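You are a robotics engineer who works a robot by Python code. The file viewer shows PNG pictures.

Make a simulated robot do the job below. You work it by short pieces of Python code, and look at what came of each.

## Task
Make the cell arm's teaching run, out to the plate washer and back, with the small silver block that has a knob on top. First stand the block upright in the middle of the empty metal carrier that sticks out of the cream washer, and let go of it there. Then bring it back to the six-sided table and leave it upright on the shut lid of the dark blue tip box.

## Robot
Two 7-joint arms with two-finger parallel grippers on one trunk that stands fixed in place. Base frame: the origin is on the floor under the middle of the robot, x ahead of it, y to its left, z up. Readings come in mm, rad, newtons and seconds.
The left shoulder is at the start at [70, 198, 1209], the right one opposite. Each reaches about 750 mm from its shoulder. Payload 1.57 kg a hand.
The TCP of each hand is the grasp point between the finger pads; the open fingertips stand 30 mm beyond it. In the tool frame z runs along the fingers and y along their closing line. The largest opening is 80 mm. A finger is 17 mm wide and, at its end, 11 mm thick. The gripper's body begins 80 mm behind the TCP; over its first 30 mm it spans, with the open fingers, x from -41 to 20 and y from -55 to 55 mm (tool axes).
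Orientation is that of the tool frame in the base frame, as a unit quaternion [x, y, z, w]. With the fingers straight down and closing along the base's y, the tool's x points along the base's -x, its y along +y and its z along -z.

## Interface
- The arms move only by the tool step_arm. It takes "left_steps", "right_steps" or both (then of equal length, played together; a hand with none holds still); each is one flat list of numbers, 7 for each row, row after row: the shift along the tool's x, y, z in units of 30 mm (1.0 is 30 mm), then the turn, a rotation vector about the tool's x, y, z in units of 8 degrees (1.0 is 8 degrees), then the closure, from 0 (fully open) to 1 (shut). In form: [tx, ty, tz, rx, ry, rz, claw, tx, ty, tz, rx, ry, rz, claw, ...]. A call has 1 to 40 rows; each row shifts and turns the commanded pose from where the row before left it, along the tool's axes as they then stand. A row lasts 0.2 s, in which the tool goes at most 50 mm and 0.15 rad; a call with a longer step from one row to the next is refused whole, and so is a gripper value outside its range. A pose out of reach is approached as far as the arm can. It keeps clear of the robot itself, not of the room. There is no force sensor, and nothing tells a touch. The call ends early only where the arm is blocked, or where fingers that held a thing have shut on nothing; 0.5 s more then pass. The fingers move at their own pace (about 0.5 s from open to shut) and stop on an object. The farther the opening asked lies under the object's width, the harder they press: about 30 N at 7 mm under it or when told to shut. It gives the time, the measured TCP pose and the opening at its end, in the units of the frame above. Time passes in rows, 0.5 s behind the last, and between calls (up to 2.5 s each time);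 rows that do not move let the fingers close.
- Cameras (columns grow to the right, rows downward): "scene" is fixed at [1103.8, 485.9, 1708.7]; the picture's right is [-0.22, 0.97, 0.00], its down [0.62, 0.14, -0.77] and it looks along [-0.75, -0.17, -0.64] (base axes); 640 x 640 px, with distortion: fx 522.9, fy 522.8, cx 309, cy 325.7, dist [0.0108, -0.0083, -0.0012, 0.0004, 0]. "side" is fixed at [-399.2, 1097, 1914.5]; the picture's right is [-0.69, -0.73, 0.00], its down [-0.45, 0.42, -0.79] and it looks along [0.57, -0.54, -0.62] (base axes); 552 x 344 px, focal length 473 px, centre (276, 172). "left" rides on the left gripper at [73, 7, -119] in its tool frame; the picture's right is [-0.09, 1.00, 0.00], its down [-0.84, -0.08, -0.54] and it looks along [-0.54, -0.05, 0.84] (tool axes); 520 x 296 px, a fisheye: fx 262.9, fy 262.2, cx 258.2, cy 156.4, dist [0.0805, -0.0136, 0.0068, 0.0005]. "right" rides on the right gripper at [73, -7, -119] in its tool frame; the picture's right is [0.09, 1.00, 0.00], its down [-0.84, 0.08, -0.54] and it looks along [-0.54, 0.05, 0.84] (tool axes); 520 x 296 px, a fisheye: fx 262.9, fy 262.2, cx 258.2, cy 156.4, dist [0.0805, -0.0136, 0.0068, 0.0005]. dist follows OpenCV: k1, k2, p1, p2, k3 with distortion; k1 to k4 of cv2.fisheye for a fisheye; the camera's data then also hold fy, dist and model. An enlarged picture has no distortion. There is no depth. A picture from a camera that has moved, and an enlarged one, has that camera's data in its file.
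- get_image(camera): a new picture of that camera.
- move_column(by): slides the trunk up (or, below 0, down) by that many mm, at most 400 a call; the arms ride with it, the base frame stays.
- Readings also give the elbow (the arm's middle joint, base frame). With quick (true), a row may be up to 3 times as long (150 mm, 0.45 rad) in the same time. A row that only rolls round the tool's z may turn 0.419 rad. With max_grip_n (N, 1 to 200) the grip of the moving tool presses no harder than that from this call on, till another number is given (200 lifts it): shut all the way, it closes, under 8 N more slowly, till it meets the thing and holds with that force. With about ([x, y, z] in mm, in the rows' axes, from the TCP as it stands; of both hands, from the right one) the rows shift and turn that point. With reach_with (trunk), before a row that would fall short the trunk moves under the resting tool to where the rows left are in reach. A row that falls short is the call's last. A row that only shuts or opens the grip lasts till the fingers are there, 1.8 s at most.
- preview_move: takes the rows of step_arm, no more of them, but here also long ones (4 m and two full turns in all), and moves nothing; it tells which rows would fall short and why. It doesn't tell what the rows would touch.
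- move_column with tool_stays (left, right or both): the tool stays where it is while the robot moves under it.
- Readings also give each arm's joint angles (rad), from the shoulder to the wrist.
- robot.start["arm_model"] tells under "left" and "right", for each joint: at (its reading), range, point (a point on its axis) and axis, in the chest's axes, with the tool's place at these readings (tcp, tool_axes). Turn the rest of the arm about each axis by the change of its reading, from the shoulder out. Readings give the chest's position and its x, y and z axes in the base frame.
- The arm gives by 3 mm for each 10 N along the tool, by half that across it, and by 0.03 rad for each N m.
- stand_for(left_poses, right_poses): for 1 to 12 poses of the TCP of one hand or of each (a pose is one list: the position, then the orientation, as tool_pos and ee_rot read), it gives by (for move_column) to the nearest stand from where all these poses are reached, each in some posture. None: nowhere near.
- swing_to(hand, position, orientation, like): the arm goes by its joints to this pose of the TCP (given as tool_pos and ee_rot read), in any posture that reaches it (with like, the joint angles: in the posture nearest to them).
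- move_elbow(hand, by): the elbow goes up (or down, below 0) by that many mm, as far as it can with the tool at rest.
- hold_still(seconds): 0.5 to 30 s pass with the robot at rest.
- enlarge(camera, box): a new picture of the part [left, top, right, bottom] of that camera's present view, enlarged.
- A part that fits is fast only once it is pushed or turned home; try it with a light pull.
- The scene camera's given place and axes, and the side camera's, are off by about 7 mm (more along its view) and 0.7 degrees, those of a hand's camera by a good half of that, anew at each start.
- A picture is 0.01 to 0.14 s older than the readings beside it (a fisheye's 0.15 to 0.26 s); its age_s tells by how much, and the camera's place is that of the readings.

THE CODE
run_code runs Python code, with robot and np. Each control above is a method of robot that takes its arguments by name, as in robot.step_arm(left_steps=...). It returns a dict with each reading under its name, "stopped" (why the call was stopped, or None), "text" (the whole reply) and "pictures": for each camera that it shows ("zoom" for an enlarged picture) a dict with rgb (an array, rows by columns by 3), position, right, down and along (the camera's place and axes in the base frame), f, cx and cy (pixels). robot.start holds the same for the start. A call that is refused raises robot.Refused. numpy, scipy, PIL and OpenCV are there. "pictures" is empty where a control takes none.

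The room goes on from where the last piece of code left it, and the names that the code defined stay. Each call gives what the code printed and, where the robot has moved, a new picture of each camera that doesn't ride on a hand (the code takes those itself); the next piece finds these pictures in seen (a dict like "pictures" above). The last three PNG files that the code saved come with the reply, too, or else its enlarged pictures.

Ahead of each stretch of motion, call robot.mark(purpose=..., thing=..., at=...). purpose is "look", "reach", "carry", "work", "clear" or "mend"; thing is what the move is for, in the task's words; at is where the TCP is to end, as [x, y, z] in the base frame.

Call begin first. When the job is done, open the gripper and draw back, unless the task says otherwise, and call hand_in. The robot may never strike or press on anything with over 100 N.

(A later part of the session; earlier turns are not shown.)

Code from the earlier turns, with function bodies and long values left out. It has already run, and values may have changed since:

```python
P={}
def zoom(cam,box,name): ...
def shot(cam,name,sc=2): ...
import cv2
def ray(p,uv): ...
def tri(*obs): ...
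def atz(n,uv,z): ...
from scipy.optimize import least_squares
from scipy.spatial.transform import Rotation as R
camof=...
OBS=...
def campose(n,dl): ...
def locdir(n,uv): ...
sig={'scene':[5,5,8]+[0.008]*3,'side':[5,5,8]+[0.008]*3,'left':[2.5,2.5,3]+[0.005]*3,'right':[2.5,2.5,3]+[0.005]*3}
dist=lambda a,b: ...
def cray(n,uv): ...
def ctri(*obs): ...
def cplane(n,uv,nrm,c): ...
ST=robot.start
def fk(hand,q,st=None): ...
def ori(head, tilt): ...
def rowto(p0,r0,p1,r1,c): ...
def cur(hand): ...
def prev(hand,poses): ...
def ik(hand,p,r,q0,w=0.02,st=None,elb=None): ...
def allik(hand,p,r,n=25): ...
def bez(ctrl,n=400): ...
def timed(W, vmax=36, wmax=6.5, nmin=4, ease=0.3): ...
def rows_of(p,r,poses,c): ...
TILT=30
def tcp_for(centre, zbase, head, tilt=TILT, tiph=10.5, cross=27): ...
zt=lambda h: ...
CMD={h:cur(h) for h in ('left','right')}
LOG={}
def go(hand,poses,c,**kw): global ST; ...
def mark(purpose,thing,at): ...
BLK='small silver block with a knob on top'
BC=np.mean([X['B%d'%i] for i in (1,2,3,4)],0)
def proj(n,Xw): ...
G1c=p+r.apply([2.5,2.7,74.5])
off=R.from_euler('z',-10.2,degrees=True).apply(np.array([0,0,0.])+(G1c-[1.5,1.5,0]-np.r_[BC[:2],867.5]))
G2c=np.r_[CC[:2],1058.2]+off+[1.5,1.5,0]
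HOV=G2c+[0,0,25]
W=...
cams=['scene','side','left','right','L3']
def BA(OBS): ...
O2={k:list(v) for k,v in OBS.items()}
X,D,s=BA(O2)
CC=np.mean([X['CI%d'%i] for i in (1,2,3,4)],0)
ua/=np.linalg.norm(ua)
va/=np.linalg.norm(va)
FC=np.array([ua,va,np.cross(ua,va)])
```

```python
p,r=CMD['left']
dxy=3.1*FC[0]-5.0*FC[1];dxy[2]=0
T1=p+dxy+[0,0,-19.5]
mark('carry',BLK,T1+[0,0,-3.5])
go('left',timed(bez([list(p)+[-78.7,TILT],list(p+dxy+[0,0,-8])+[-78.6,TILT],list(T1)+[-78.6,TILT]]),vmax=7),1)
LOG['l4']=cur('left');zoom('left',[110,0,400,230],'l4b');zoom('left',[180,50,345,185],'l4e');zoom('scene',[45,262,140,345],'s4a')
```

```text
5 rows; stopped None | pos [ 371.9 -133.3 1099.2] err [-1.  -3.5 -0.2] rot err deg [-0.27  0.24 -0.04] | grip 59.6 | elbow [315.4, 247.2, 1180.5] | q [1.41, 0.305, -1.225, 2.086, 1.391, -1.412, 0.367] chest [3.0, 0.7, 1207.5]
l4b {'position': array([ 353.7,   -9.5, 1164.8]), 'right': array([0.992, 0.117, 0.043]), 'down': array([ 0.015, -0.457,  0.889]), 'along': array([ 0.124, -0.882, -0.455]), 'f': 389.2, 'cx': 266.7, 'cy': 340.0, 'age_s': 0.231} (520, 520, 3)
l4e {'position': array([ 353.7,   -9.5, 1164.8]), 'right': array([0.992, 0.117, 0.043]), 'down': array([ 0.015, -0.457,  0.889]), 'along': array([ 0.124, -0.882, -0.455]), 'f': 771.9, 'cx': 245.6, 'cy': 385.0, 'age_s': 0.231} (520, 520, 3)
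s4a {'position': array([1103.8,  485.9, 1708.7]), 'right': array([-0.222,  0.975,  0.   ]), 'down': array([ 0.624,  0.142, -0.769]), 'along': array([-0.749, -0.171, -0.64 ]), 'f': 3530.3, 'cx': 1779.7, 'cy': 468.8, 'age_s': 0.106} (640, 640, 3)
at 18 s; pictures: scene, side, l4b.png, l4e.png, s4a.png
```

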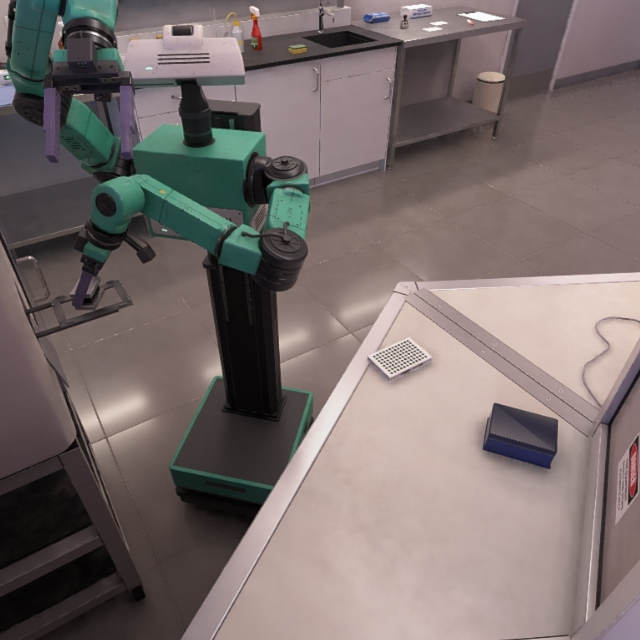

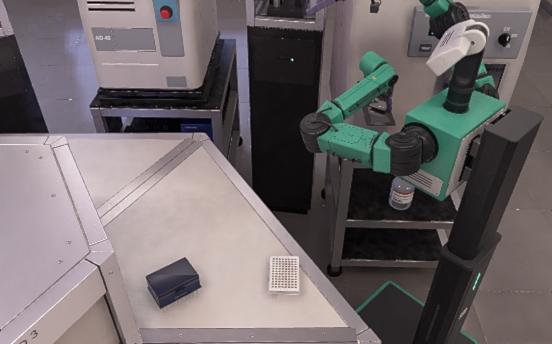

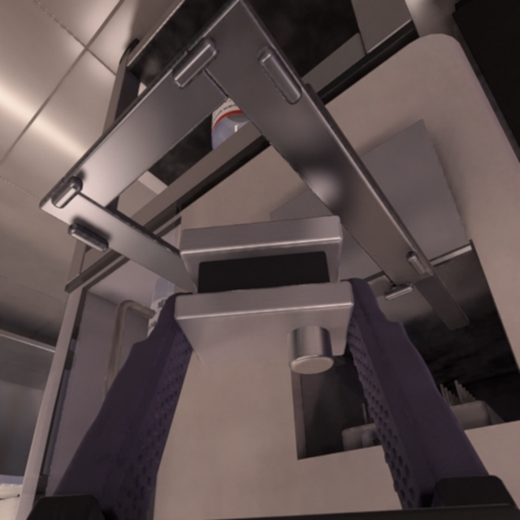

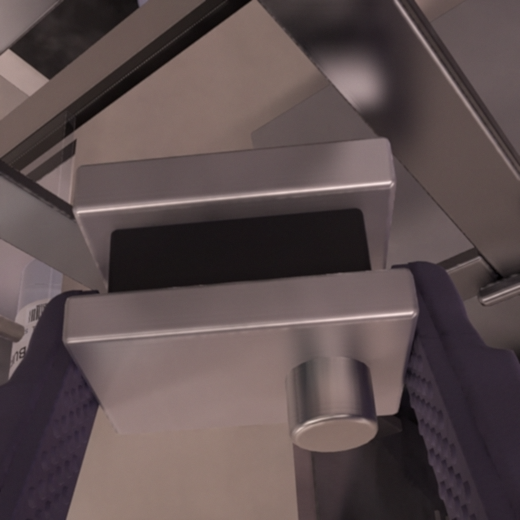

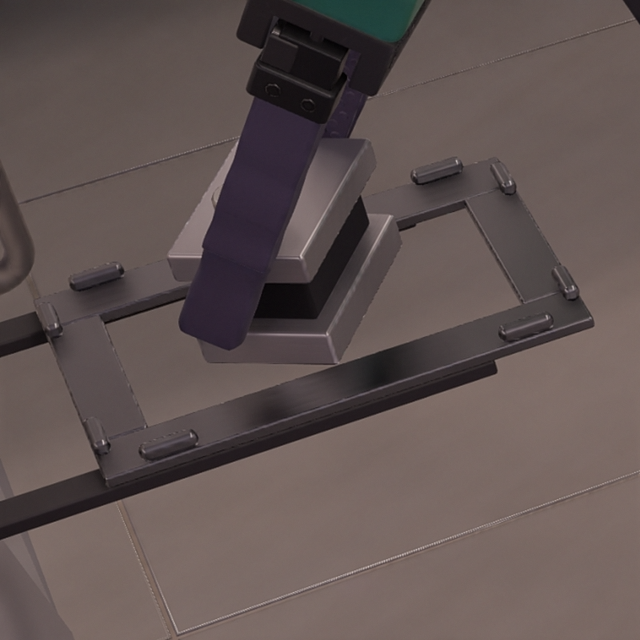

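```python
camof.update(l4b='L4',l4e='L4',s4a='scene');cams=['scene','side','left','right','L3','L4'];sig['L4']=sig['L3']
O3={k:list(v) for k,v in O2.items()}
O3['CO1'].append(('l4b',(39,207)));O3['CI1'].append(('l4b',(103,207)));O3['CI2'].append(('l4b',(228,96)));O3['CI3'].append(('l4e',(478,253)));O3['CO3'].append(('l4b',(434,275)))
O3['K2']=[('l4e',(64,342)),('s4a',(370,142))]
O3['K3']=[('l4e',(417,313)),('s4a',(301,258))]
O3['K4']=[('l4e',(398,414)),('s4a',(166,256))]
O3['k2']=[('l4e',(74,211)),('s4a',(393,215))]
O3['k3']=[('l4e',(395,182)),('s4a',(330,335))]
O3['kb2']=[('l4e',(76,166)),('s4a',(401,245))]
O3['kb3']=[('l4e',(389,137)),('s4a',(338,365))]
X,D,s=BA(O3);print(s.cost,D)
def frame():
    global CC,FC
    CC=np.mean([X['CI%d'%i] for i in (1,2,3,4)],0)
    ua=(X['CI3']+X['CI4']-X['CI1']-X['CI2']);ua/=np.linalg.norm(ua);va=(X['CI2']+X['CI3']-X['CI1']-X['CI4']);va-=ua*(ua@va);va/=np.linalg.norm(va);FC=np.array([ua,va,np.cross(ua,va)])
frame()
for n in X:
    if n[0] in 'CKk':print(n,X[n].round(1),(FC@(X[n]-CC)).round(1))
print('mid',FC@((X['K2']+X['K4'])/2-CC),dist('K2','K3'),dist('K3','K4'))
```

```text
32.07513097693964 {'scene': array([ 1.073, -1.613, 15.026, -0.005, -0.002, -0.002]), 'side': array([ -0.12 ,   2.753, -11.373,  -0.003,   0.006,   0.002]), 'left': array([ 0.56 , -1.076, -1.07 , -0.   ,  0.   ,  0.004]), 'right': array([-0.4  , -0.287,  2.086,  0.003,  0.001,  0.   ]), 'L3': array([ 2.09 , -1.077, -1.967, -0.001, -0.002, -0.001]), 'L4': array([ 0.341, -1.184, -3.158, -0.004,  0.003, -0.003])}
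knob [365.9 391.2 915.3] [-375.1  365.9 -141.3]
CO1 [ 288.8 -117.8 1056.7] [-69.4 -48.4  -0.6]
CO2 [ 357.   -48.6 1057.1] [-70.4  48.7   0.3]
CI1 [ 311.6 -116.  1056.8] [-54.5 -30.9  -0.3]
CI2 [ 355.3  -72.2 1057. ] [-54.8  30.9   0.3]
CI3 [ 432.7 -149.9 1055.9] [54.9 31.  -0.3]
CI4 [ 388.5 -193.3 1056.8] [ 54.5 -31.    0.3]
CO3 [ 456.1 -147.9 1056.6] [70.  49.   0.6]
K2 [ 339.7 -121.1 1098.9] [-31.4 -14.9  42. ]
K3 [ 397.4 -109.4 1098.6] [ 1.  34.3 42.2]
K4 [ 405.6 -147.1 1099.3] [33.5 13.6 42.9]
k2 [ 339.7 -121.1 1071.1] [-31.2 -14.7  14.2]
k3 [ 397.2 -108.8 1071.2] [ 0.6 34.7 14.7]
kb2 [ 339.4 -121.9 1059.5] [-30.8 -15.4   2.6]
kb3 [ 397.6 -109.1 1060.1] [ 1.1 34.9  3.7]
mid [ 1.074 -0.658 42.445] 58.9 38.6
at 18 s; pictures: none, as the robot has not moved
```

```python
p,r=CMD['left']
dxy=-0.6*FC[0]+0.6*FC[1];dxy[2]=0
T2=p+dxy+[0,0,-4.8]
mark('carry',BLK,T2)
go('left',timed(bez([list(p)+[-78.6,TILT],list(p+dxy+[0,0,-1.5])+[-78.6,TILT],list(T2)+[-78.6,TILT]]),vmax=3,nmin=3),1)
LOG['l5']=cur('left');zoom('left',[110,0,400,230],'l5b');zoom('left',[180,50,345,185],'l5e');zoom('scene',[45,262,140,345],'s5a')
def shift(a,b,box,m=25):
    A=cv2.cvtColor(np.array(P[a]['rgb']).astype('uint8'),cv2.COLOR_RGB2GRAY);B=cv2.cvtColor(np.array(P[b]['rgb']).astype('uint8'),cv2.COLOR_RGB2GRAY)
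    l,t,rr,bb=box;T=cv2.resize(A[t:bb,l:rr],None,fx=4,fy=4,interpolation=cv2.INTER_CUBIC);S=cv2.resize(B[t-m:bb+m,l-m:rr+m],None,fx=4,fy=4,interpolation=cv2.INTER_CUBIC)
    _,mx,_,loc=cv2.minMaxLoc(cv2.matchTemplate(S,T,cv2.TM_CCOEFF_NORMED));return np.array(loc)/4-m,round(mx,2)
print('block',shift('s4a','s5a',(270,220,370,340)),'hand',shift('s4a','s5a',(250,30,350,130)),'carrier',shift('s4a','s5a',(480,260,600,345)))
print('px per mm down',proj('s4a',X['k3']-[0,0,1])-proj('s4a',X['k3']),'per mm v',proj('s4a',X['k3']+FC[1])-proj('s4a',X['k3']),'u',proj('s4a',X['k3']+FC[0])-proj('s4a',X['k3']))
print('in hand',shift('l4e','l5e',(100,190,380,340)))
```

```text
3 rows; stopped None | pos [ 371.5 -131.  1099.1] err [-1.4 -2.1  4.5] rot err deg [-0.39 -0.13 -0.12] | grip 59.6 | elbow [314.4, 248.6, 1175.7] | q [1.405, 0.311, -1.229, 2.089, 1.382, -1.407, 0.363] chest [2.1, -0.5, 1209.2]
l5b {'position': array([ 354.3,   -9.3, 1163.1]), 'right': array([0.992, 0.116, 0.046]), 'down': array([ 0.012, -0.455,  0.89 ]), 'along': array([ 0.124, -0.883, -0.453]), 'f': 389.2, 'cx': 266.7, 'cy': 340.0, 'age_s': 0.228} (520, 520, 3)
l5e {'position': array([ 354.3,   -9.3, 1163.1]), 'right': array([0.992, 0.116, 0.046]), 'down': array([ 0.012, -0.455,  0.89 ]), 'along': array([ 0.124, -0.883, -0.453]), 'f': 771.9, 'cx': 245.6, 'cy': 385.0, 'age_s': 0.228} (520, 520, 3)
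s5a {'position': array([1103.8,  485.9, 1708.7]), 'right': array([-0.222,  0.975,  0.   ]), 'down': array([ 0.624,  0.142, -0.769]), 'along': array([-0.749, -0.171, -0.64 ]), 'f': 3530.3, 'cx': 1779.7, 'cy': 468.8, 'age_s': 0.07} (640, 640, 3)
block (array([3.25, 5.5 ]), 0.99) hand (array([5.25, 5.  ]), 0.98) carrier (array([0., 0.]), 1.0)
px per mm down [0.91  2.721] per mm v [0.901 1.814] u [-3.495  1.13 ]
in hand (array([0., 0.]), 1.0)
at 19 s; pictures: scene, side, l5b.png, l5e.png, s5a.png
```

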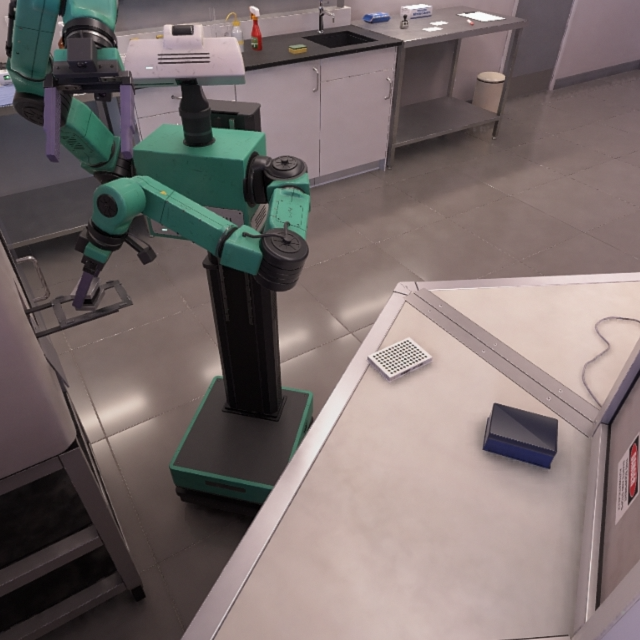

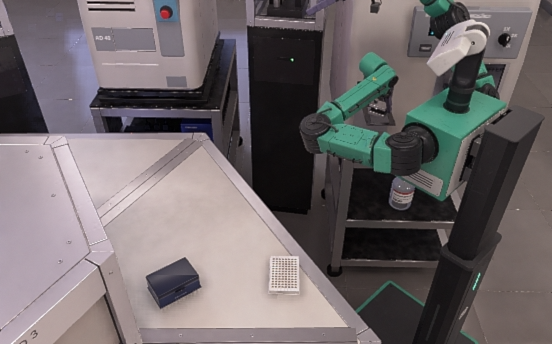

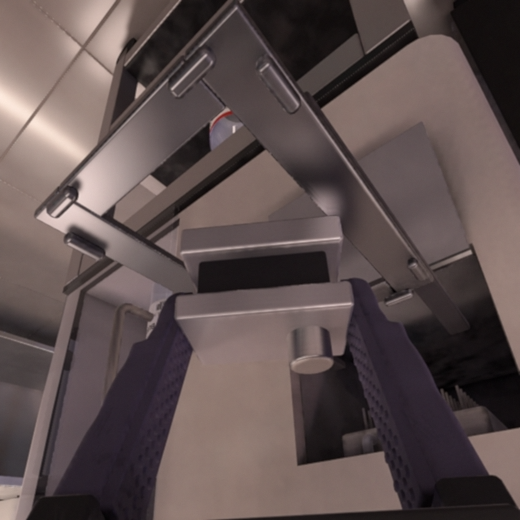

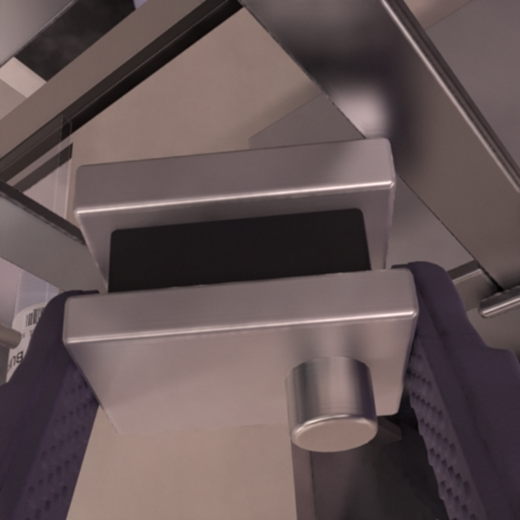

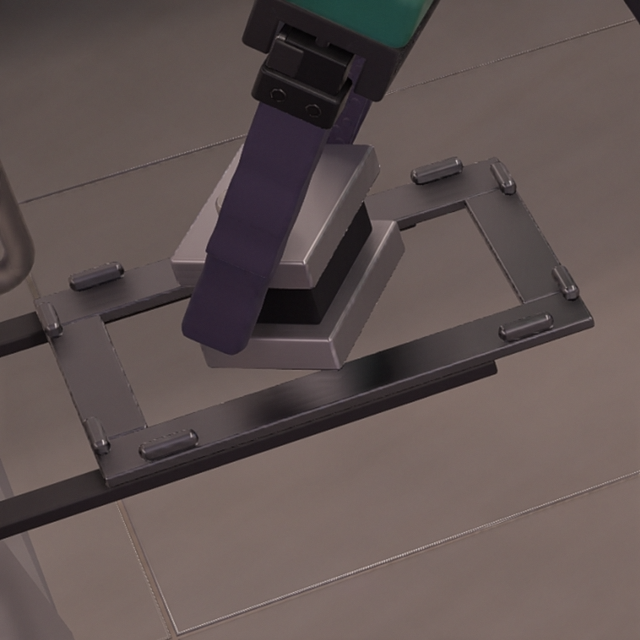

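```python
p,r=CMD['left']
SET=p+[0,0,2.4]
BACK=SET-60*zt(-78.6)
mark('clear',BLK,BACK)
ps=timed(bez([list(SET)+[-78.6,TILT],list(BACK)+[-78.6,TILT]]),vmax=18)
go('left',[(SET,r),(SET,r),(SET,r)]+ps,[1,0.18,0]+[0]*len(ps))
LOG['l6']=cur('left');zoom('left',[130,0,390,200],'l6b');zoom('scene',[45,262,140,345],'s6a');zoom('side',[350,90,405,130],'d6')
print('block',shift('s5a','s6a',(280,230,380,350)))
```

```text
8 rows; stopped None | pos [ 364.5 -100.1 1149.1] err [-2.5 -0.6  0.2] rot err deg [-0.01  0.17 -0.1 ] | grip 80.1 | elbow [313.0, 267.4, 1202.7] | q [1.496, 0.382, -1.098, 2.135, 1.559, -1.496, 0.37] chest [3.4, -0.1, 1208.4]
l6b {'position': array([ 347. ,   21. , 1216.1]), 'right': array([0.992, 0.12 , 0.043]), 'down': array([ 0.017, -0.461,  0.887]), 'along': array([ 0.126, -0.879, -0.459]), 'f': 442.6, 'cx': 255.7, 'cy': 377.3, 'age_s': 0.22} (520, 520, 3)
s6a {'position': array([1103.8,  485.9, 1708.7]), 'right': array([-0.222,  0.975,  0.   ]), 'down': array([ 0.624,  0.142, -0.769]), 'along': array([-0.749, -0.171, -0.64 ]), 'f': 3530.3, 'cx': 1779.7, 'cy': 468.8, 'age_s': 0.095} (640, 640, 3)
d6 {'position': array([-399.2, 1097. , 1914.5]), 'right': array([-0.686, -0.728,  0.   ]), 'down': array([-0.45 ,  0.423, -0.786]), 'along': array([ 0.573, -0.539, -0.618]), 'f': 4064.1, 'cx': -596.9, 'cy': 705.2, 'age_s': 0.056} (344, 552, 3)
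block (array([-0.5,  0. ]), 0.95)
at 22 s; pictures: scene, side, l6b.png, s6a.png, d6.png
```

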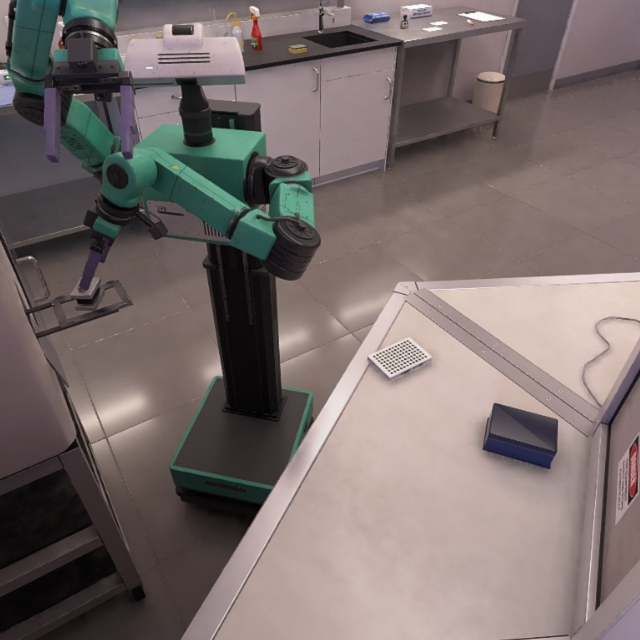

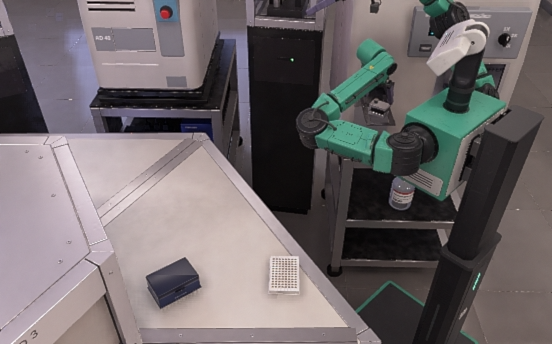

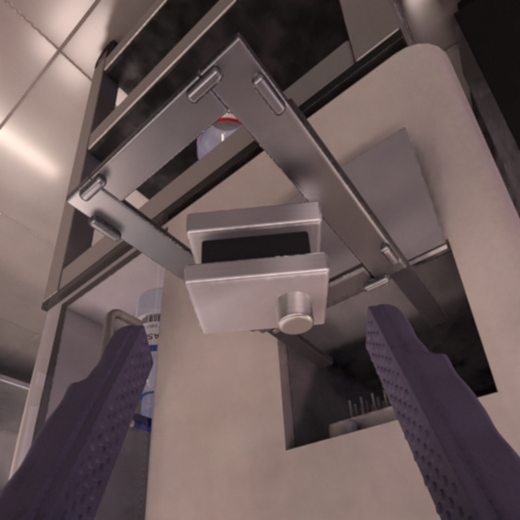

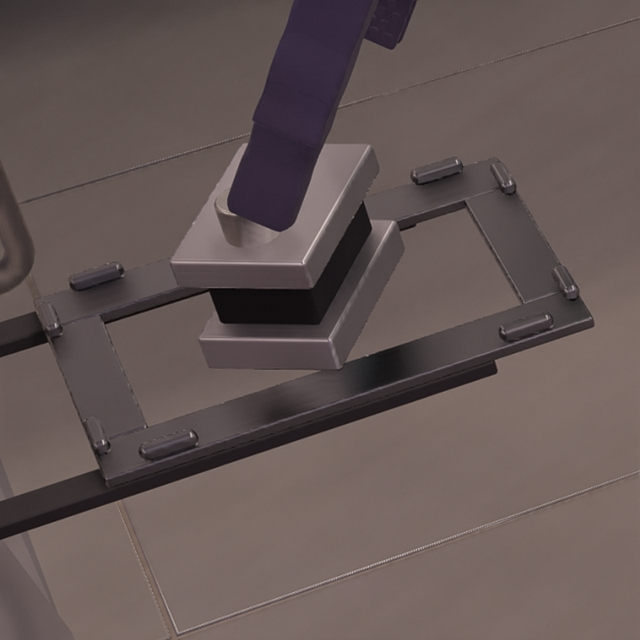

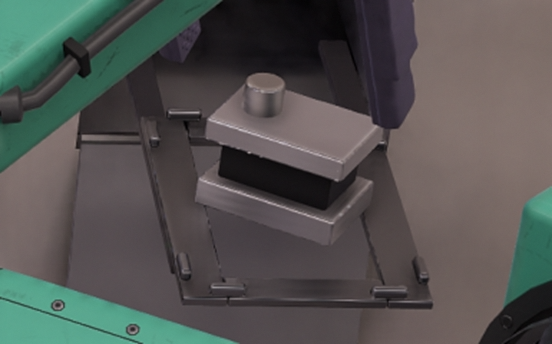

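```python
robot.hold_still(seconds=1.5)
mark('reach',BLK,SET)
ps=timed(bez([list(BACK)+[-78.6,TILT],list(SET)+[-78.6,TILT]]),vmax=18)
go('left',ps+[ps[-1]],[0]*len(ps)+[1])
assert 57<ST['left_grip_width']<62
XC=np.mean([X['X%d'%i] for i in (1,2,3,4)],0);H3=60
G3c=np.r_[XC[:2]-4.4*np.array([np.cos(np.radians(H3)),np.sin(np.radians(H3))])+[1.8,1.0],XC[2]+38.5];print(XC,G3c)
HOV3=G3c+[0,0,20]
W=bez([list(SET)+[-78.6,TILT],list(SET+[0,0,90])+[-78.6,TILT],[470,60,1160,-50,TILT],[500,450,1070,25,TILT],list(HOV3+[0,-30,75])+[H3,TILT],list(HOV3)+[H3,TILT]])
print(W[[5,10,20,30,40,60,80,120,200,300,340,370,390]].round())
mark('carry',BLK,G3c)
go('left',timed(W,vmax=40,wmax=7.5,ease=0.22),1)
LOG['l7']=cur('left');zoom('left',[110,0,400,230],'l7b');zoom('scene',[465,365,575,480],'s7a');zoom('side',[130,235,220,320],'d7')
```

```text
6 rows; stopped None | pos [ 372.3 -130.3 1096.8] err [-0.6 -1.4 -0.2] rot err deg [ 0.08  0.28 -0.05] | grip 59.5 | elbow [314.1, 249.2, 1181.3] | q [1.417, 0.312, -1.239, 2.086, 1.396, -1.403, 0.365] chest [3.6, -0.2, 1208.4]
[377.306 737.89  914.988] [376.906 735.079 953.488]
[[ 373. -129. 1102.  -79.   30.]
 [ 374. -128. 1108.  -78.   30.]
 [ 375. -124. 1117.  -78.   30.]
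 [ 378. -118. 1124.  -77.   30.]
 [ 381. -110. 1131.  -76.   30.]
 [ 390.  -87. 1140.  -72.   30.]
 [ 399.  -55. 1145.  -66.   30.]
 [ 420.   32. 1144.  -52.   30.]
 [ 444.  270. 1111.  -11.   30.]
 [ 417.  577. 1048.   39.   30.]
 [ 396.  667. 1021.   52.   30.]
 [ 382.  713.  998.   58.   30.]
 [ 378.  731.  982.   60.   30.]]
30 rows; stopped stopped in row 7 (left hand): the held thing left the tool; the commanded pose is now the measured one | pos [ 408.2  -19.3 1145.4] err [  31.3 -754.4  171.9] rot err deg [   0.13    0.23 -120.11] | grip 0.0 | elbow [284.5, 329.1, 1194.9] | q [1.436, 0.642, -1.044, 2.253, 1.497, -1.536, 0.522] chest [3.7, -0.6, 1208.4]
l7b {'position': array([ 351.8,   91.2, 1211.5]), 'right': array([0.903, 0.427, 0.046]), 'down': array([ 0.16 , -0.434,  0.887]), 'along': array([ 0.399, -0.793, -0.46 ]), 'f': 389.2, 'cx': 266.7, 'cy': 340.0, 'age_s': 0.24} (520, 520, 3)
s7a {'position': array([1103.8,  485.9, 1708.7]), 'right': array([-0.222,  0.975,  0.   ]), 'down': array([ 0.624,  0.142, -0.769]), 'along': array([-0.749, -0.171, -0.64 ]), 'f': 2912.9, 'cx': -853.1, 'cy': -219.3, 'age_s': 0.082} (640, 640, 3)
d7 {'position': array([-399.2, 1097. , 1914.5]), 'right': array([-0.686, -0.728,  0.   ]), 'down': array([-0.45 ,  0.423, -0.786]), 'along': array([ 0.573, -0.539, -0.618]), 'f': 1912.5, 'cx': 684.8, 'cy': -255.0, 'age_s': 0.044} (344, 552, 3)
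at 28 s; pictures: scene, side, l7b.png, s7a.png, d7.png
```

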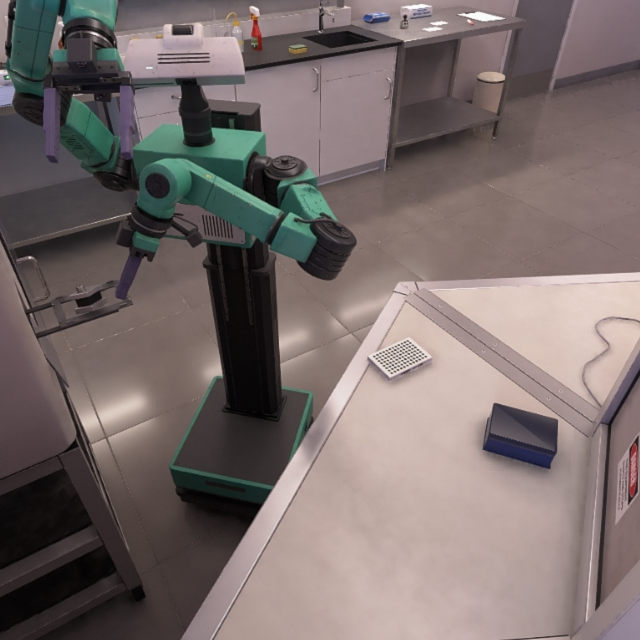

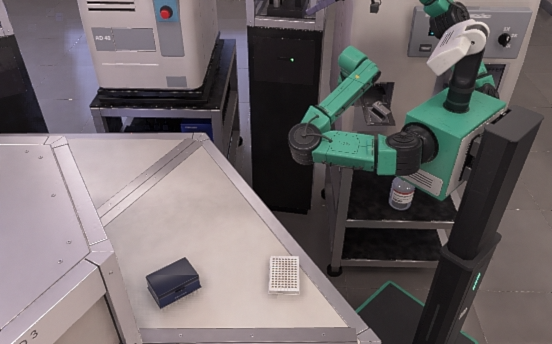

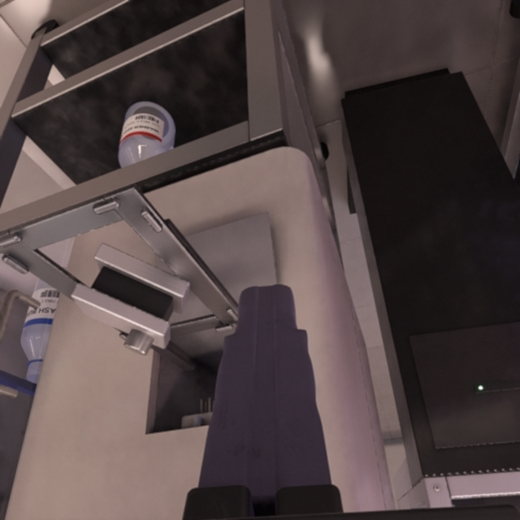

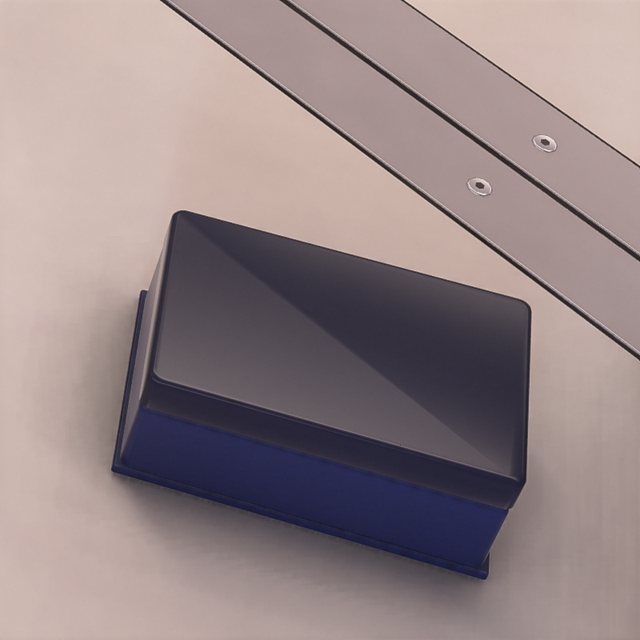

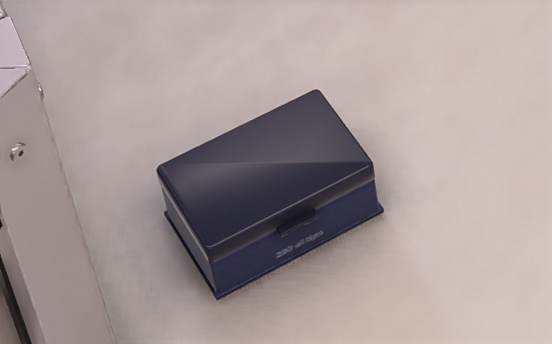

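```python
CMD['left']=cur('left')
zoom('scene',[45,262,140,345],'s8a');zoom('side',[350,90,405,130],'d8');zoom('left',[95,45,255,175],'l8')
```

```text
s8a {'position': array([1103.8,  485.9, 1708.7]), 'right': array([-0.222,  0.975,  0.   ]), 'down': array([ 0.624,  0.142, -0.769]), 'along': array([-0.749, -0.171, -0.64 ]), 'f': 3530.3, 'cx': 1779.7, 'cy': 468.8, 'age_s': 0.082} (640, 640, 3)
d8 {'position': array([-399.2, 1097. , 1914.5]), 'right': array([-0.686, -0.728,  0.   ]), 'down': array([-0.45 ,  0.423, -0.786]), 'along': array([ 0.573, -0.539, -0.618]), 'f': 4064.1, 'cx': -596.9, 'cy': 705.2, 'age_s': 0.044} (344, 552, 3)
l8 {'position': array([ 351.8,   91.2, 1211.5]), 'right': array([0.903, 0.427, 0.046]), 'down': array([ 0.16 , -0.434,  0.887]), 'along': array([ 0.399, -0.793, -0.46 ]), 'f': 725.2, 'cx': 528.6, 'cy': 412.3, 'age_s': 0.24} (520, 520, 3)
at 28 s; pictures: s8a.png, d8.png, l8.png
```

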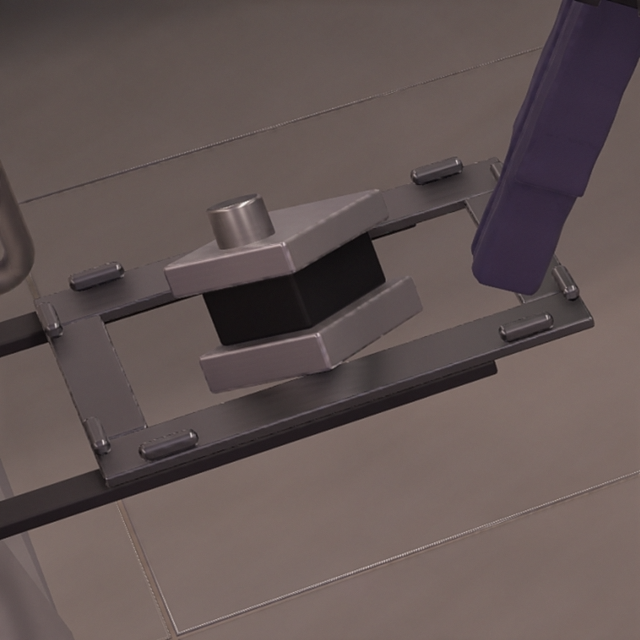

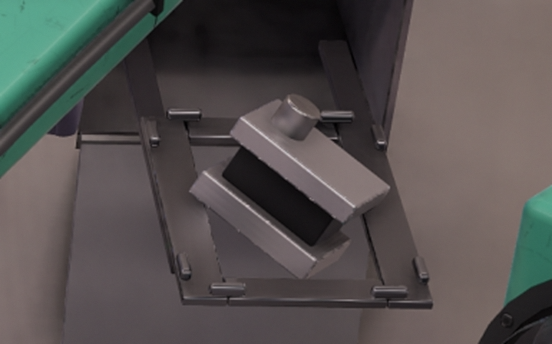

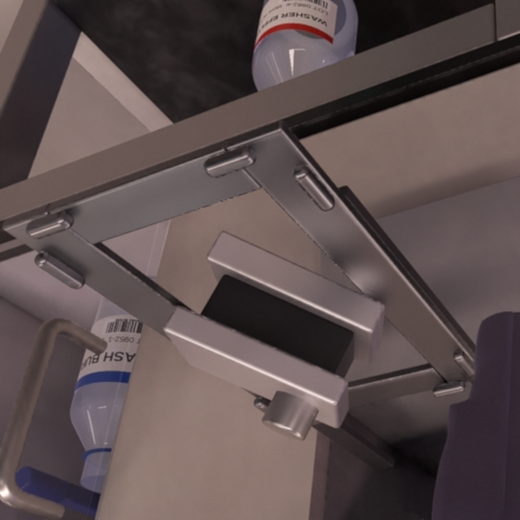

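```python
camof.update(s8a='scene',d8='side',l8='L8',d6='side',s6a='scene');cams=['scene','side','left','right','L3','L8'];sig['L8']=sig['L3']
O4={k:list(v) for k,v in O2.items()}
O4['CO1'].append(('l8',(3,226)));O4['CO2'].append(('l8',(281,128)));O4['CI1'].append(('l8',(94,244)));O4['CI2'].append(('l8',(262,187)));O4['CI3'].append(('l8',(433,366)))
NB={'T2':[('s8a',(380,190)),('d8',(355,208)),('l8',(165,329))],
'T3':[('s8a',(283,245)),('d8',(241,117)),('l8',(337,404))],
'T4':[('s8a',(163,266)),('d8',(280,99)),('l8',(337,428))],
'U2':[('s8a',(388,217)),('d8',(343,223)),('l8',(178,306))],
'U3':[('s8a',(293,275)),('d8',(230,134)),('l8',(348,380))],
'V2':[('s8a',(411,277)),('d8',(315,260)),('l8',(208,258))],
'V3':[('s8a',(318,334)),('d8',(203,171)),('l8',(374,333))],
'W2':[('s8a',(423,308)),('d8',(303,279)),('l8',(222,231))],
'W3':[('s8a',(330,368)),('d8',(189,191)),('l8',(385,305))],
'Tk':[('s8a',(234,203)),('d8',(303,105))]}
O4.update(NB)
X,D,s=BA(O4);frame();print(s.cost,D,CC,FC)
for n in X:
    if n[0] in 'CTUVW':print(n,X[n].round(1),(FC@(X[n]-CC)).round(1))
sg={'1':(-1,-1),'2':(-1,1),'3':(1,1),'4':(1,-1)}
def mp(n,zs):return np.array([29.5*sg[n[1]][0],19.5*sg[n[1]][1],zs['TUVW'.index(n[0])]])
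ns=[n for n in NB if n!='Tk']
def rs(x):return np.concatenate([R.from_rotvec(x[3:6]).apply(mp(n,list(x[6:])+[0.5]))+x[:3]-X[n] for n in ns])
f=least_squares(rs,np.r_[CC,0,0,0.2,38,28,10]);print(f.x,np.abs(f.fun).max())
Bp,Br=f.x[:3],R.from_rotvec(f.x[3:6])
print('axes in base',Br.as_matrix().T,'in carrier',(FC@Br.as_matrix()).T)
ZS=[f.x[6]+0.5,f.x[7]-0.5,f.x[8]+0.5,0]
for k,z in zip('TUVW',ZS):
    print(k,[(FC@(Br.apply([30*a,20*b,z])+Bp-CC)).round(1).tolist() for a,b in sg.values()])
```

```text
26.613588575196616 {'scene': array([ 0.551, -1.611, 14.976, -0.005, -0.002, -0.002]), 'side': array([ -0.156,   2.344, -11.812,  -0.004,   0.006,   0.001]), 'left': array([ 0.535, -0.997, -1.057,  0.   ,  0.   ,  0.004]), 'right': array([-0.448, -0.137,  2.034,  0.003,  0.001,  0.   ]), 'L3': array([ 2.37 , -1.248, -2.127, -0.004, -0.002, -0.002]), 'L8': array([ 1.398, -2.089, -3.244, -0.002,  0.002, -0.   ])} [ 372.263 -132.791 1057.053] [[ 0.706 -0.708 -0.005]
 [ 0.708  0.706 -0.005]
 [ 0.007 -0.     1.   ]]
CO1 [ 288.8 -117.8 1057.1] [-69.6 -48.5  -0.5]
CO2 [ 357.2  -48.7 1057.4] [-70.2  48.7   0.2]
CI1 [ 311.9 -115.9 1057.4] [-54.5 -30.8  -0.1]
CI2 [ 355.5  -72.3 1057.2] [-54.7  30.8   0.1]
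CI3 [ 432.9 -149.8 1056.6] [54.8 31.  -0.1]
CI4 [ 388.8 -193.2 1057. ] [ 54.4 -31.    0.1]
CO3 [ 456.2 -148.  1056.8] [70.  48.7  0.3]
T2 [ 335.3 -126.5 1076.1] [-30.6 -21.9  18.8]
T3 [ 390.  -120.4 1096.1] [ 3.6 21.1 39.2]
T4 [ 397.1 -157.3 1087. ] [34.7  0.1 30.1]
U2 [ 337.9 -124.4 1068.2] [-30.3 -18.5  10.9]
U3 [ 392.6 -118.2 1087.7] [ 3.9 24.5 30.8]
V2 [ 344.  -118.1 1051.1] [-30.3  -9.7  -6.1]
V3 [ 398.5 -111.4 1071.5] [ 3.4 33.6 14.7]
W2 [ 346.6 -115.2 1041.6] [-30.5  -5.7 -15.7]
W3 [ 401.3 -108.6 1061.5] [ 3.4 37.6  4.6]
Tk [ 376.9 -143.4 1097.9] [10.6 -4.4 40.8]
[ 378.071 -130.328 1046.247    0.284   -0.334    0.158   38.879   29.859
   11.053] 0.7585481570430943
axes in base [[ 0.933  0.106  0.344]
 [-0.199  0.948  0.248]
 [-0.3   -0.3    0.906]] in carrier [[ 0.582  0.734  0.35 ]
 [-0.813  0.527  0.247]
 [-0.004 -0.428  0.904]]
T [[1.1, -43.5, 9.4], [-31.5, -22.4, 19.2], [3.5, 21.6, 40.3], [36.0, 0.5, 30.4]]
U [[1.1, -39.2, 0.3], [-31.4, -18.1, 10.2], [3.5, 25.9, 31.2], [36.0, 4.8, 21.3]]
V [[1.2, -31.6, -15.8], [-31.4, -10.5, -5.9], [3.6, 33.5, 15.1], [36.1, 12.4, 5.2]]
W [[1.2, -26.7, -26.2], [-31.3, -5.6, -16.3], [3.6, 38.5, 4.7], [36.1, 17.4, -5.2]]
at 28 s; pictures: none, as the robot has not moved
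```

```python
def grasp_rel(t,xc=5.0,ztip=19.0):
    r=ori(0,t);z=r.apply([0,0,1]);x0=np.array([xc,0,34.4]);tip=x0+z*(34.4-ztip)/(-z[2]);return tip-30*z,r
def at_block(bp,br,g):return bp+br.apply(g[0]),br*g[1]
Rz=lambda a:R.from_euler('z',a,degrees=True)
for t in (0,10,15,18,21,24,28):
    g=grasp_rel(t);gp,gr=at_block(Bp,Br,g);z=gr.apply([0,0,1])
    lift=gp+9*FC[1]+[0,0,45]
    seq=[(gp-55*z,gr),(gp,gr),(lift,gr)]
    print(t,gp.round(),'wrist',(gp-210*z).round(),robot.preview_move(left_steps=rows_of(*CMD['left'],seq,0))['text'])
    for back in (0,12,22):
        bp=XC-back*np.array([np.cos(1.3),np.sin(1.3),0]);pp,pr=at_block(bp,Rz(65),g)
        seq=[(np.array([470,150,1120.]),ori(-20,t)),(np.array([470,400,1070.]),ori(30,t)),(pp+[0,0,25],pr),(pp,pr)]
        print('    box',back,round(np.linalg.norm(pp-210*pr.apply([0,0,1])-[71,199,1209])),robot.preview_move(left_steps=rows_of(*CMD['left'],seq,0))['text'][:140])
```

```text
0 [ 368. -144. 1092.] wrist [ 305. -208. 1283.] left hand would fall short: row 1, 2 (row 1: the arm would meet the other arm; short by 27.0 mm and 0.227 rad; another posture of the arm reaches the last pose; with reach_with the robot looks for a place from which the rows are in reach)
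    box 0 626 left hand would fall short: row 3, 4 (row 3: the arm is stretched; short by 122.0 mm and 0.209 rad; no clear posture reaches the last pose f
    box 12 614 left hand would fall short: row 3, 4 (row 3: the arm is stretched; short by 105.0 mm and 0.192 rad; no clear posture reaches the last pose f
    box 22 605 left hand would fall short: row 3, 4 (row 3: the arm is stretched; short by 92.0 mm and 0.157 rad; no clear posture reaches the last pose fr
10 [ 366. -145. 1091.] wrist [ 270. -211. 1266.] left hand would fall short: row 1, 2, 3 (row 1: the arm would meet the other arm; short by 30.0 mm and 0.244 rad; another posture of the arm reaches the last pose; with reach_with the robot looks for a place from which the rows are in reach)
    box 0 587 left hand would fall short: row 3, 4 (row 3: the arm is stretched; short by 58.0 mm and 0.087 rad; no clear posture reaches the last pose fr
    box 12 576 left hand would fall short: row 3, 4 (row 3: the arm is stretched; short by 41.0 mm and 0.07 rad; no clear posture reaches the last pose fro
    box 22 566 left hand would fall short: row 3, 4 (row 3: the arm is stretched; short by 26.0 mm and 0.052 rad; no clear posture reaches the last pose fr
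15 [ 365. -145. 1090.] wrist [ 253. -211. 1255.] left hand would fall short: row 1, 2, 3 (row 1: the arm would meet the other arm; short by 32.0 mm and 0.244 rad; the last pose is in reach with the trunk moved by 50.0 mm; with reach_with the robot looks for a place from which the rows are in reach)
    box 0 569 left hand would fall short: row 3, 4 (row 3: the arm is stretched; short by 31.0 mm and 0.052 rad; no clear posture reaches the last pose fr
    box 12 557 left hand would fall short: row 3, 4 (row 3: the arm is stretched; short by 12.0 mm and 0.017 rad; no clear posture reaches the last pose fr
    box 22 547 every row is in reach
18 [ 364. -145. 1090.] wrist [ 244. -211. 1248.] left hand would fall short: row 1, 2, 3 (row 1: the arm would meet the other arm; short by 35.0 mm and 0.262 rad; the last pose is in reach with the trunk moved by 50.0 mm; with reach_with the robot looks for a place from which the rows are in reach)
    box 0 558 left hand would fall short: row 3, 4 (row 3: the arm is stretched; short by 15.0 mm and 0.017 rad; no clear posture reaches the last pose fr
    box 12 546 every row is in reach
    box 22 537 every row is in reach
21 [ 364. -144. 1089.] wrist [ 235. -211. 1241.] left hand would fall short: row 1, 2, 3 (row 1: the arm would meet the other arm; short by 38.0 mm and 0.279 rad; the last pose is in reach with the trunk moved by 50.0 mm; with reach_with the robot looks for a place from which the rows are in reach)
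    box 0 547 every row is in reach
    box 12 536 every row is in reach
    box 22 526 every row is in reach
24 [ 364. -144. 1088.] wrist [ 227. -211. 1232.] left hand would fall short: row 1, 2, 3 (row 1: the arm would meet the other arm; short by 40.0 mm and 0.297 rad; the last pose is in reach with the trunk moved by 50.0 mm; with reach_with the robot looks for a place from which the rows are in reach)
    box 0 537 every row is in reach
    box 12 526 every row is in reach
    box 22 516 every row is in reach
28 [ 364. -144. 1087.] wrist [ 216. -210. 1221.] left hand would fall short: row 1, 2, 3 (row 1: the arm would meet the other arm; short by 41.0 mm and 0.314 rad; the last pose is in reach with the trunk moved by 50.0 mm; with reach_with the robot looks for a place from which the rows are in reach)
    box 0 525 every row is in reach
    box 12 513 every row is in reach
    box 22 504 every row is in reach
at 28 s; pictures: scene, side
```

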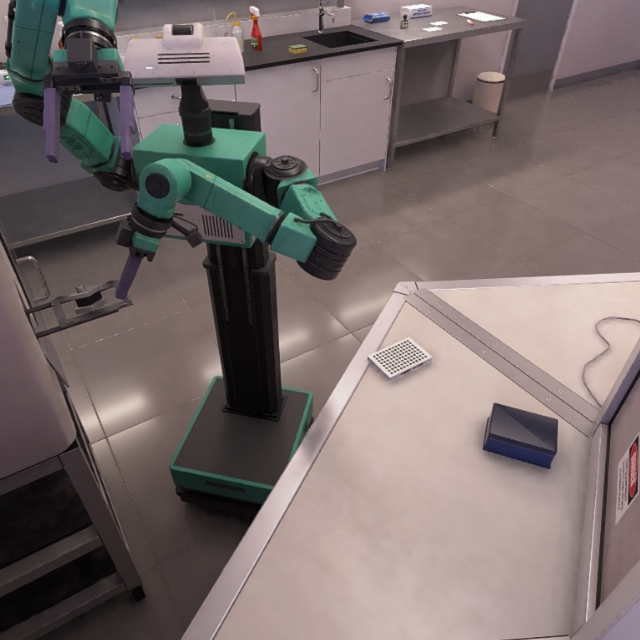

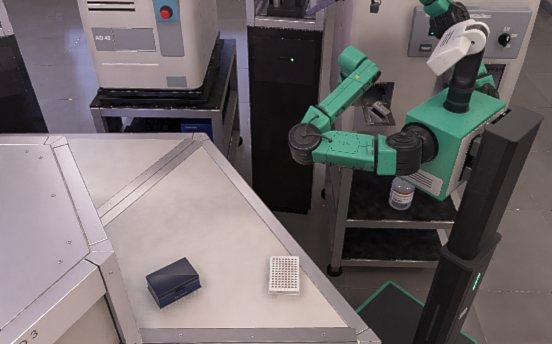

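```python
qr=np.array(ST['right_joint angles'])
cands={}
for d1,d2 in [(0.15,0.1),(0.25,0.15),(0.3,0.3),(0.4,0.25),(0.45,0.45)]:
    q=qr.copy();q[0]+=d1;q[1]+=d2;pts,T=fk('right',q);rp,rr=pts[-1],R.from_matrix(T);cands[d1,d2]=(rp,rr)
    q2,e=ik('right',rp,rr,qr);print((d1,d2),'tcp',rp.round(),'elbow',pts[3].round(),'ik elbow',fk('right',q2)[0][3].round(),'wrist',pts[5].round())
    for t in (21,24):
        g=grasp_rel(t);gp,gr=at_block(Bp,Br,g);z=gr.apply([0,0,1])
        seq=[CMD['left'],(gp-40*z+[0,10,10],gr),(gp-32*z,gr),(gp,gr),(gp+9*FC[1]+[0,0,45],gr)]
        print('   ',t,robot.preview_move(left_steps=rows_of(*CMD['left'],seq,0),right_steps=rows_of(*CMD['right'],[(rp,rr)]*len(seq),0))['text'][:400])
```

```text
(0.15, 0.1) tcp [ 467.    8. 1533.] elbow [ 194. -236. 1425.] ik elbow [ 197. -236. 1423.] wrist [ 286.  -50. 1622.]
    21 left hand would fall short: row 2, 3, 4 (row 2: the arm would meet the other arm; short by 11.0 mm and 0.087 rad; the last pose is in reach with the trunk moved by 50.0 mm; with reach_with the robot looks for a place from which the rows are in reach)
    24 left hand would fall short: row 2, 3, 4 (row 2: the arm would meet the other arm; short by 13.0 mm and 0.105 rad; the last pose is in reach with the trunk moved by 50.0 mm; with reach_with the robot looks for a place from which the rows are in reach)
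(0.25, 0.15) tcp [ 436.  -16. 1580.] elbow [ 171. -249. 1434.] ik elbow [ 175. -248. 1432.] wrist [ 246.  -73. 1648.]
    21 left hand would fall short: row 2, 3 (row 2: the arm would meet the robot's body; short by 5.0 mm and 0.052 rad; the last pose is in reach with the trunk moved by 50.0 mm; with reach_with the robot looks for a place from which the rows are in reach)
    24 left hand would fall short: row 2, 3, 4 (row 2: the arm would meet the other arm; short by 10.0 mm and 0.087 rad; the last pose is in reach with the trunk moved by 50.0 mm; with reach_with the robot looks for a place from which the rows are in reach)
(0.3, 0.3) tcp [ 425.  -91. 1618.] elbow [ 156. -285. 1429.] ik elbow [ 161. -284. 1428.] wrist [ 229. -145. 1669.]
    21 left hand would fall short: row 2, 3 (row 2: the arm would meet the robot's body; short by 6.0 mm and 0.052 rad; the last pose is in reach with the trunk moved by 50.0 mm; with reach_with the robot looks for a place from which the rows are in reach)
    24 left hand would fall short: row 2, 3, 4 (row 2: the arm would meet the other arm; short by 11.0 mm and 0.087 rad; the last pose is in reach with the trunk moved by 50.0 mm; with reach_with the robot looks for a place from which the rows are in reach)
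(0.4, 0.25) tcp [ 381.  -66. 1646.] elbow [ 135. -273. 1441.] ik elbow [ 142. -272. 1439.] wrist [ 181. -121. 1679.]
    21 left hand would fall short: row 2, 3 (row 2: the arm would meet the robot's body; short by 5.0 mm and 0.052 rad; the last pose is in reach with the trunk moved by 50.0 mm; with reach_with the robot looks for a place from which the rows are in reach)
    24 left hand would fall short: row 2, 3, 4 (row 2: the arm would meet the other arm; short by 11.0 mm and 0.087 rad; the last pose is in reach with the trunk moved by 50.0 mm; with reach_with the robot looks for a place from which the rows are in reach)
(0.45, 0.45) tcp [ 363. -168. 1677.] elbow [ 119. -320. 1425.] ik elbow [ 127. -319. 1423.] wrist [ 159. -219. 1690.]
    21 left hand would fall short: row 2, 3 (row 2: the arm would meet the robot's body; short by 5.0 mm and 0.052 rad; the last pose is in reach with the trunk moved by 50.0 mm; with reach_with the robot looks for a place from which the rows are in reach)
    24 left hand would fall short: row 2, 3 (row 2: the arm would meet the robot's body; short by 5.0 mm and 0.052 rad; the last pose is in reach with the trunk moved by 50.0 mm; with reach_with the robot looks for a place from which the rows are in reach)
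at 28 s; pictures: scene, side
```

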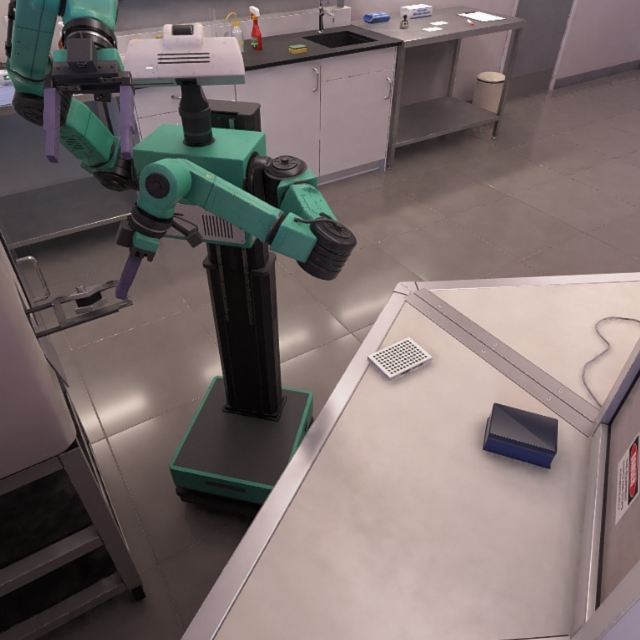

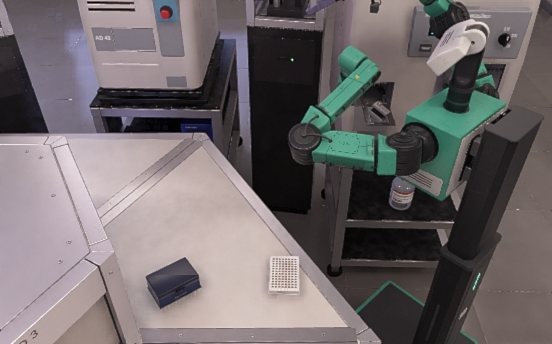

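```python
for up in (50,70,90,110,130):
    dz=np.array([0,0,up])
    for t in (21,24,27):
        g=grasp_rel(t);gp,gr=at_block(Bp,Br,g);z=gr.apply([0,0,1])
        bp=XC-10*np.array([np.cos(1.3),np.sin(1.3),0]);pp,pr=at_block(bp,Rz(62),g)
        seq=[(gp-38*z+[0,10,10],gr),(gp-32*z,gr),(gp,gr),(gp+9*FC[1]+[0,0,45],gr),(np.array([440,0,1145.]),ori(5,t)),(np.array([480,400,1050.]),ori(35,t)),(pp+[0,0,25],pr),(pp,pr)]
        seq=[(p-dz,r) for p,r in seq]
        print(up,t,round(np.linalg.norm(pp-dz-210*pr.apply([0,0,1])-[71,199,1209])),robot.preview_move(left_steps=rows_of(*CMD['left'],seq,0))['text'][:130])
```

```text
50 21 545 left hand would fall short: row 1, 2, 3 (row 1: the arm would meet the other arm; short by 10.0 mm and 0.07 rad; another posture o
50 24 535 left hand would fall short: row 1, 2, 3 (row 1: the arm would meet the other arm; short by 11.0 mm and 0.087 rad; another posture 
50 27 526 left hand would fall short: row 1, 2, 3 (row 1: the arm would meet the other arm; short by 12.0 mm and 0.087 rad; another posture 
70 21 549 left hand would fall short: row 1, 2, 3 (row 1: the arm would meet the robot's body; short by 6.0 mm and 0.052 rad; another postur
70 24 539 left hand would fall short: row 1, 2, 3 (row 1: joint 2 at its end (1 is at the shoulder); short by 6.0 mm and 0.052 rad; another 
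70 27 531 left hand would fall short: row 1, 2, 3 (row 1: joint 2, 6 at its end (1 is at the shoulder); short by 6.0 mm and 0.052 rad; anoth
90 21 553 left hand would fall short: row 1, 2, 3, 8 (row 1: the arm would meet the robot's body; short by 7.0 mm and 0.052 rad; the last po
90 24 544 left hand would fall short: row 1, 2, 3 (row 1: joint 2 at its end (1 is at the shoulder); short by 6.0 mm and 0.035 rad; another 
90 27 536 left hand would fall short: row 1, 2, 3 (row 1: joint 2, 6 at its end (1 is at the shoulder); short by 7.0 mm and 0.052 rad; anoth
110 21 559 left hand would fall short: row 1, 2, 3, 7, 8 (row 1: the arm would meet the robot's body; short by 7.0 mm and 0.052 rad; the last
110 24 550 left hand would fall short: row 1, 2, 3, 8 (row 1: joint 2 at its end (1 is at the shoulder); short by 7.0 mm and 0.052 rad; the l
110 27 542 left hand would fall short: row 1, 2, 3 (row 1: joint 2, 6 at its end (1 is at the shoulder); short by 8.0 mm and 0.052 rad; anoth
130 21 565 left hand would fall short: row 1, 2, 3, 7, 8 (row 1: the arm would meet the robot's body; short by 8.0 mm and 0.052 rad; the last
130 24 556 left hand would fall short: row 1, 2, 3, 8 (row 1: joint 2 at its end (1 is at the shoulder); short by 8.0 mm and 0.052 rad; the l
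130 27 549 left hand would fall short: row 1, 2, 3 (row 1: the arm would meet the robot's body; short by 15.0 mm and 0.087 rad; another postu
at 28 s; pictures: scene, side
```

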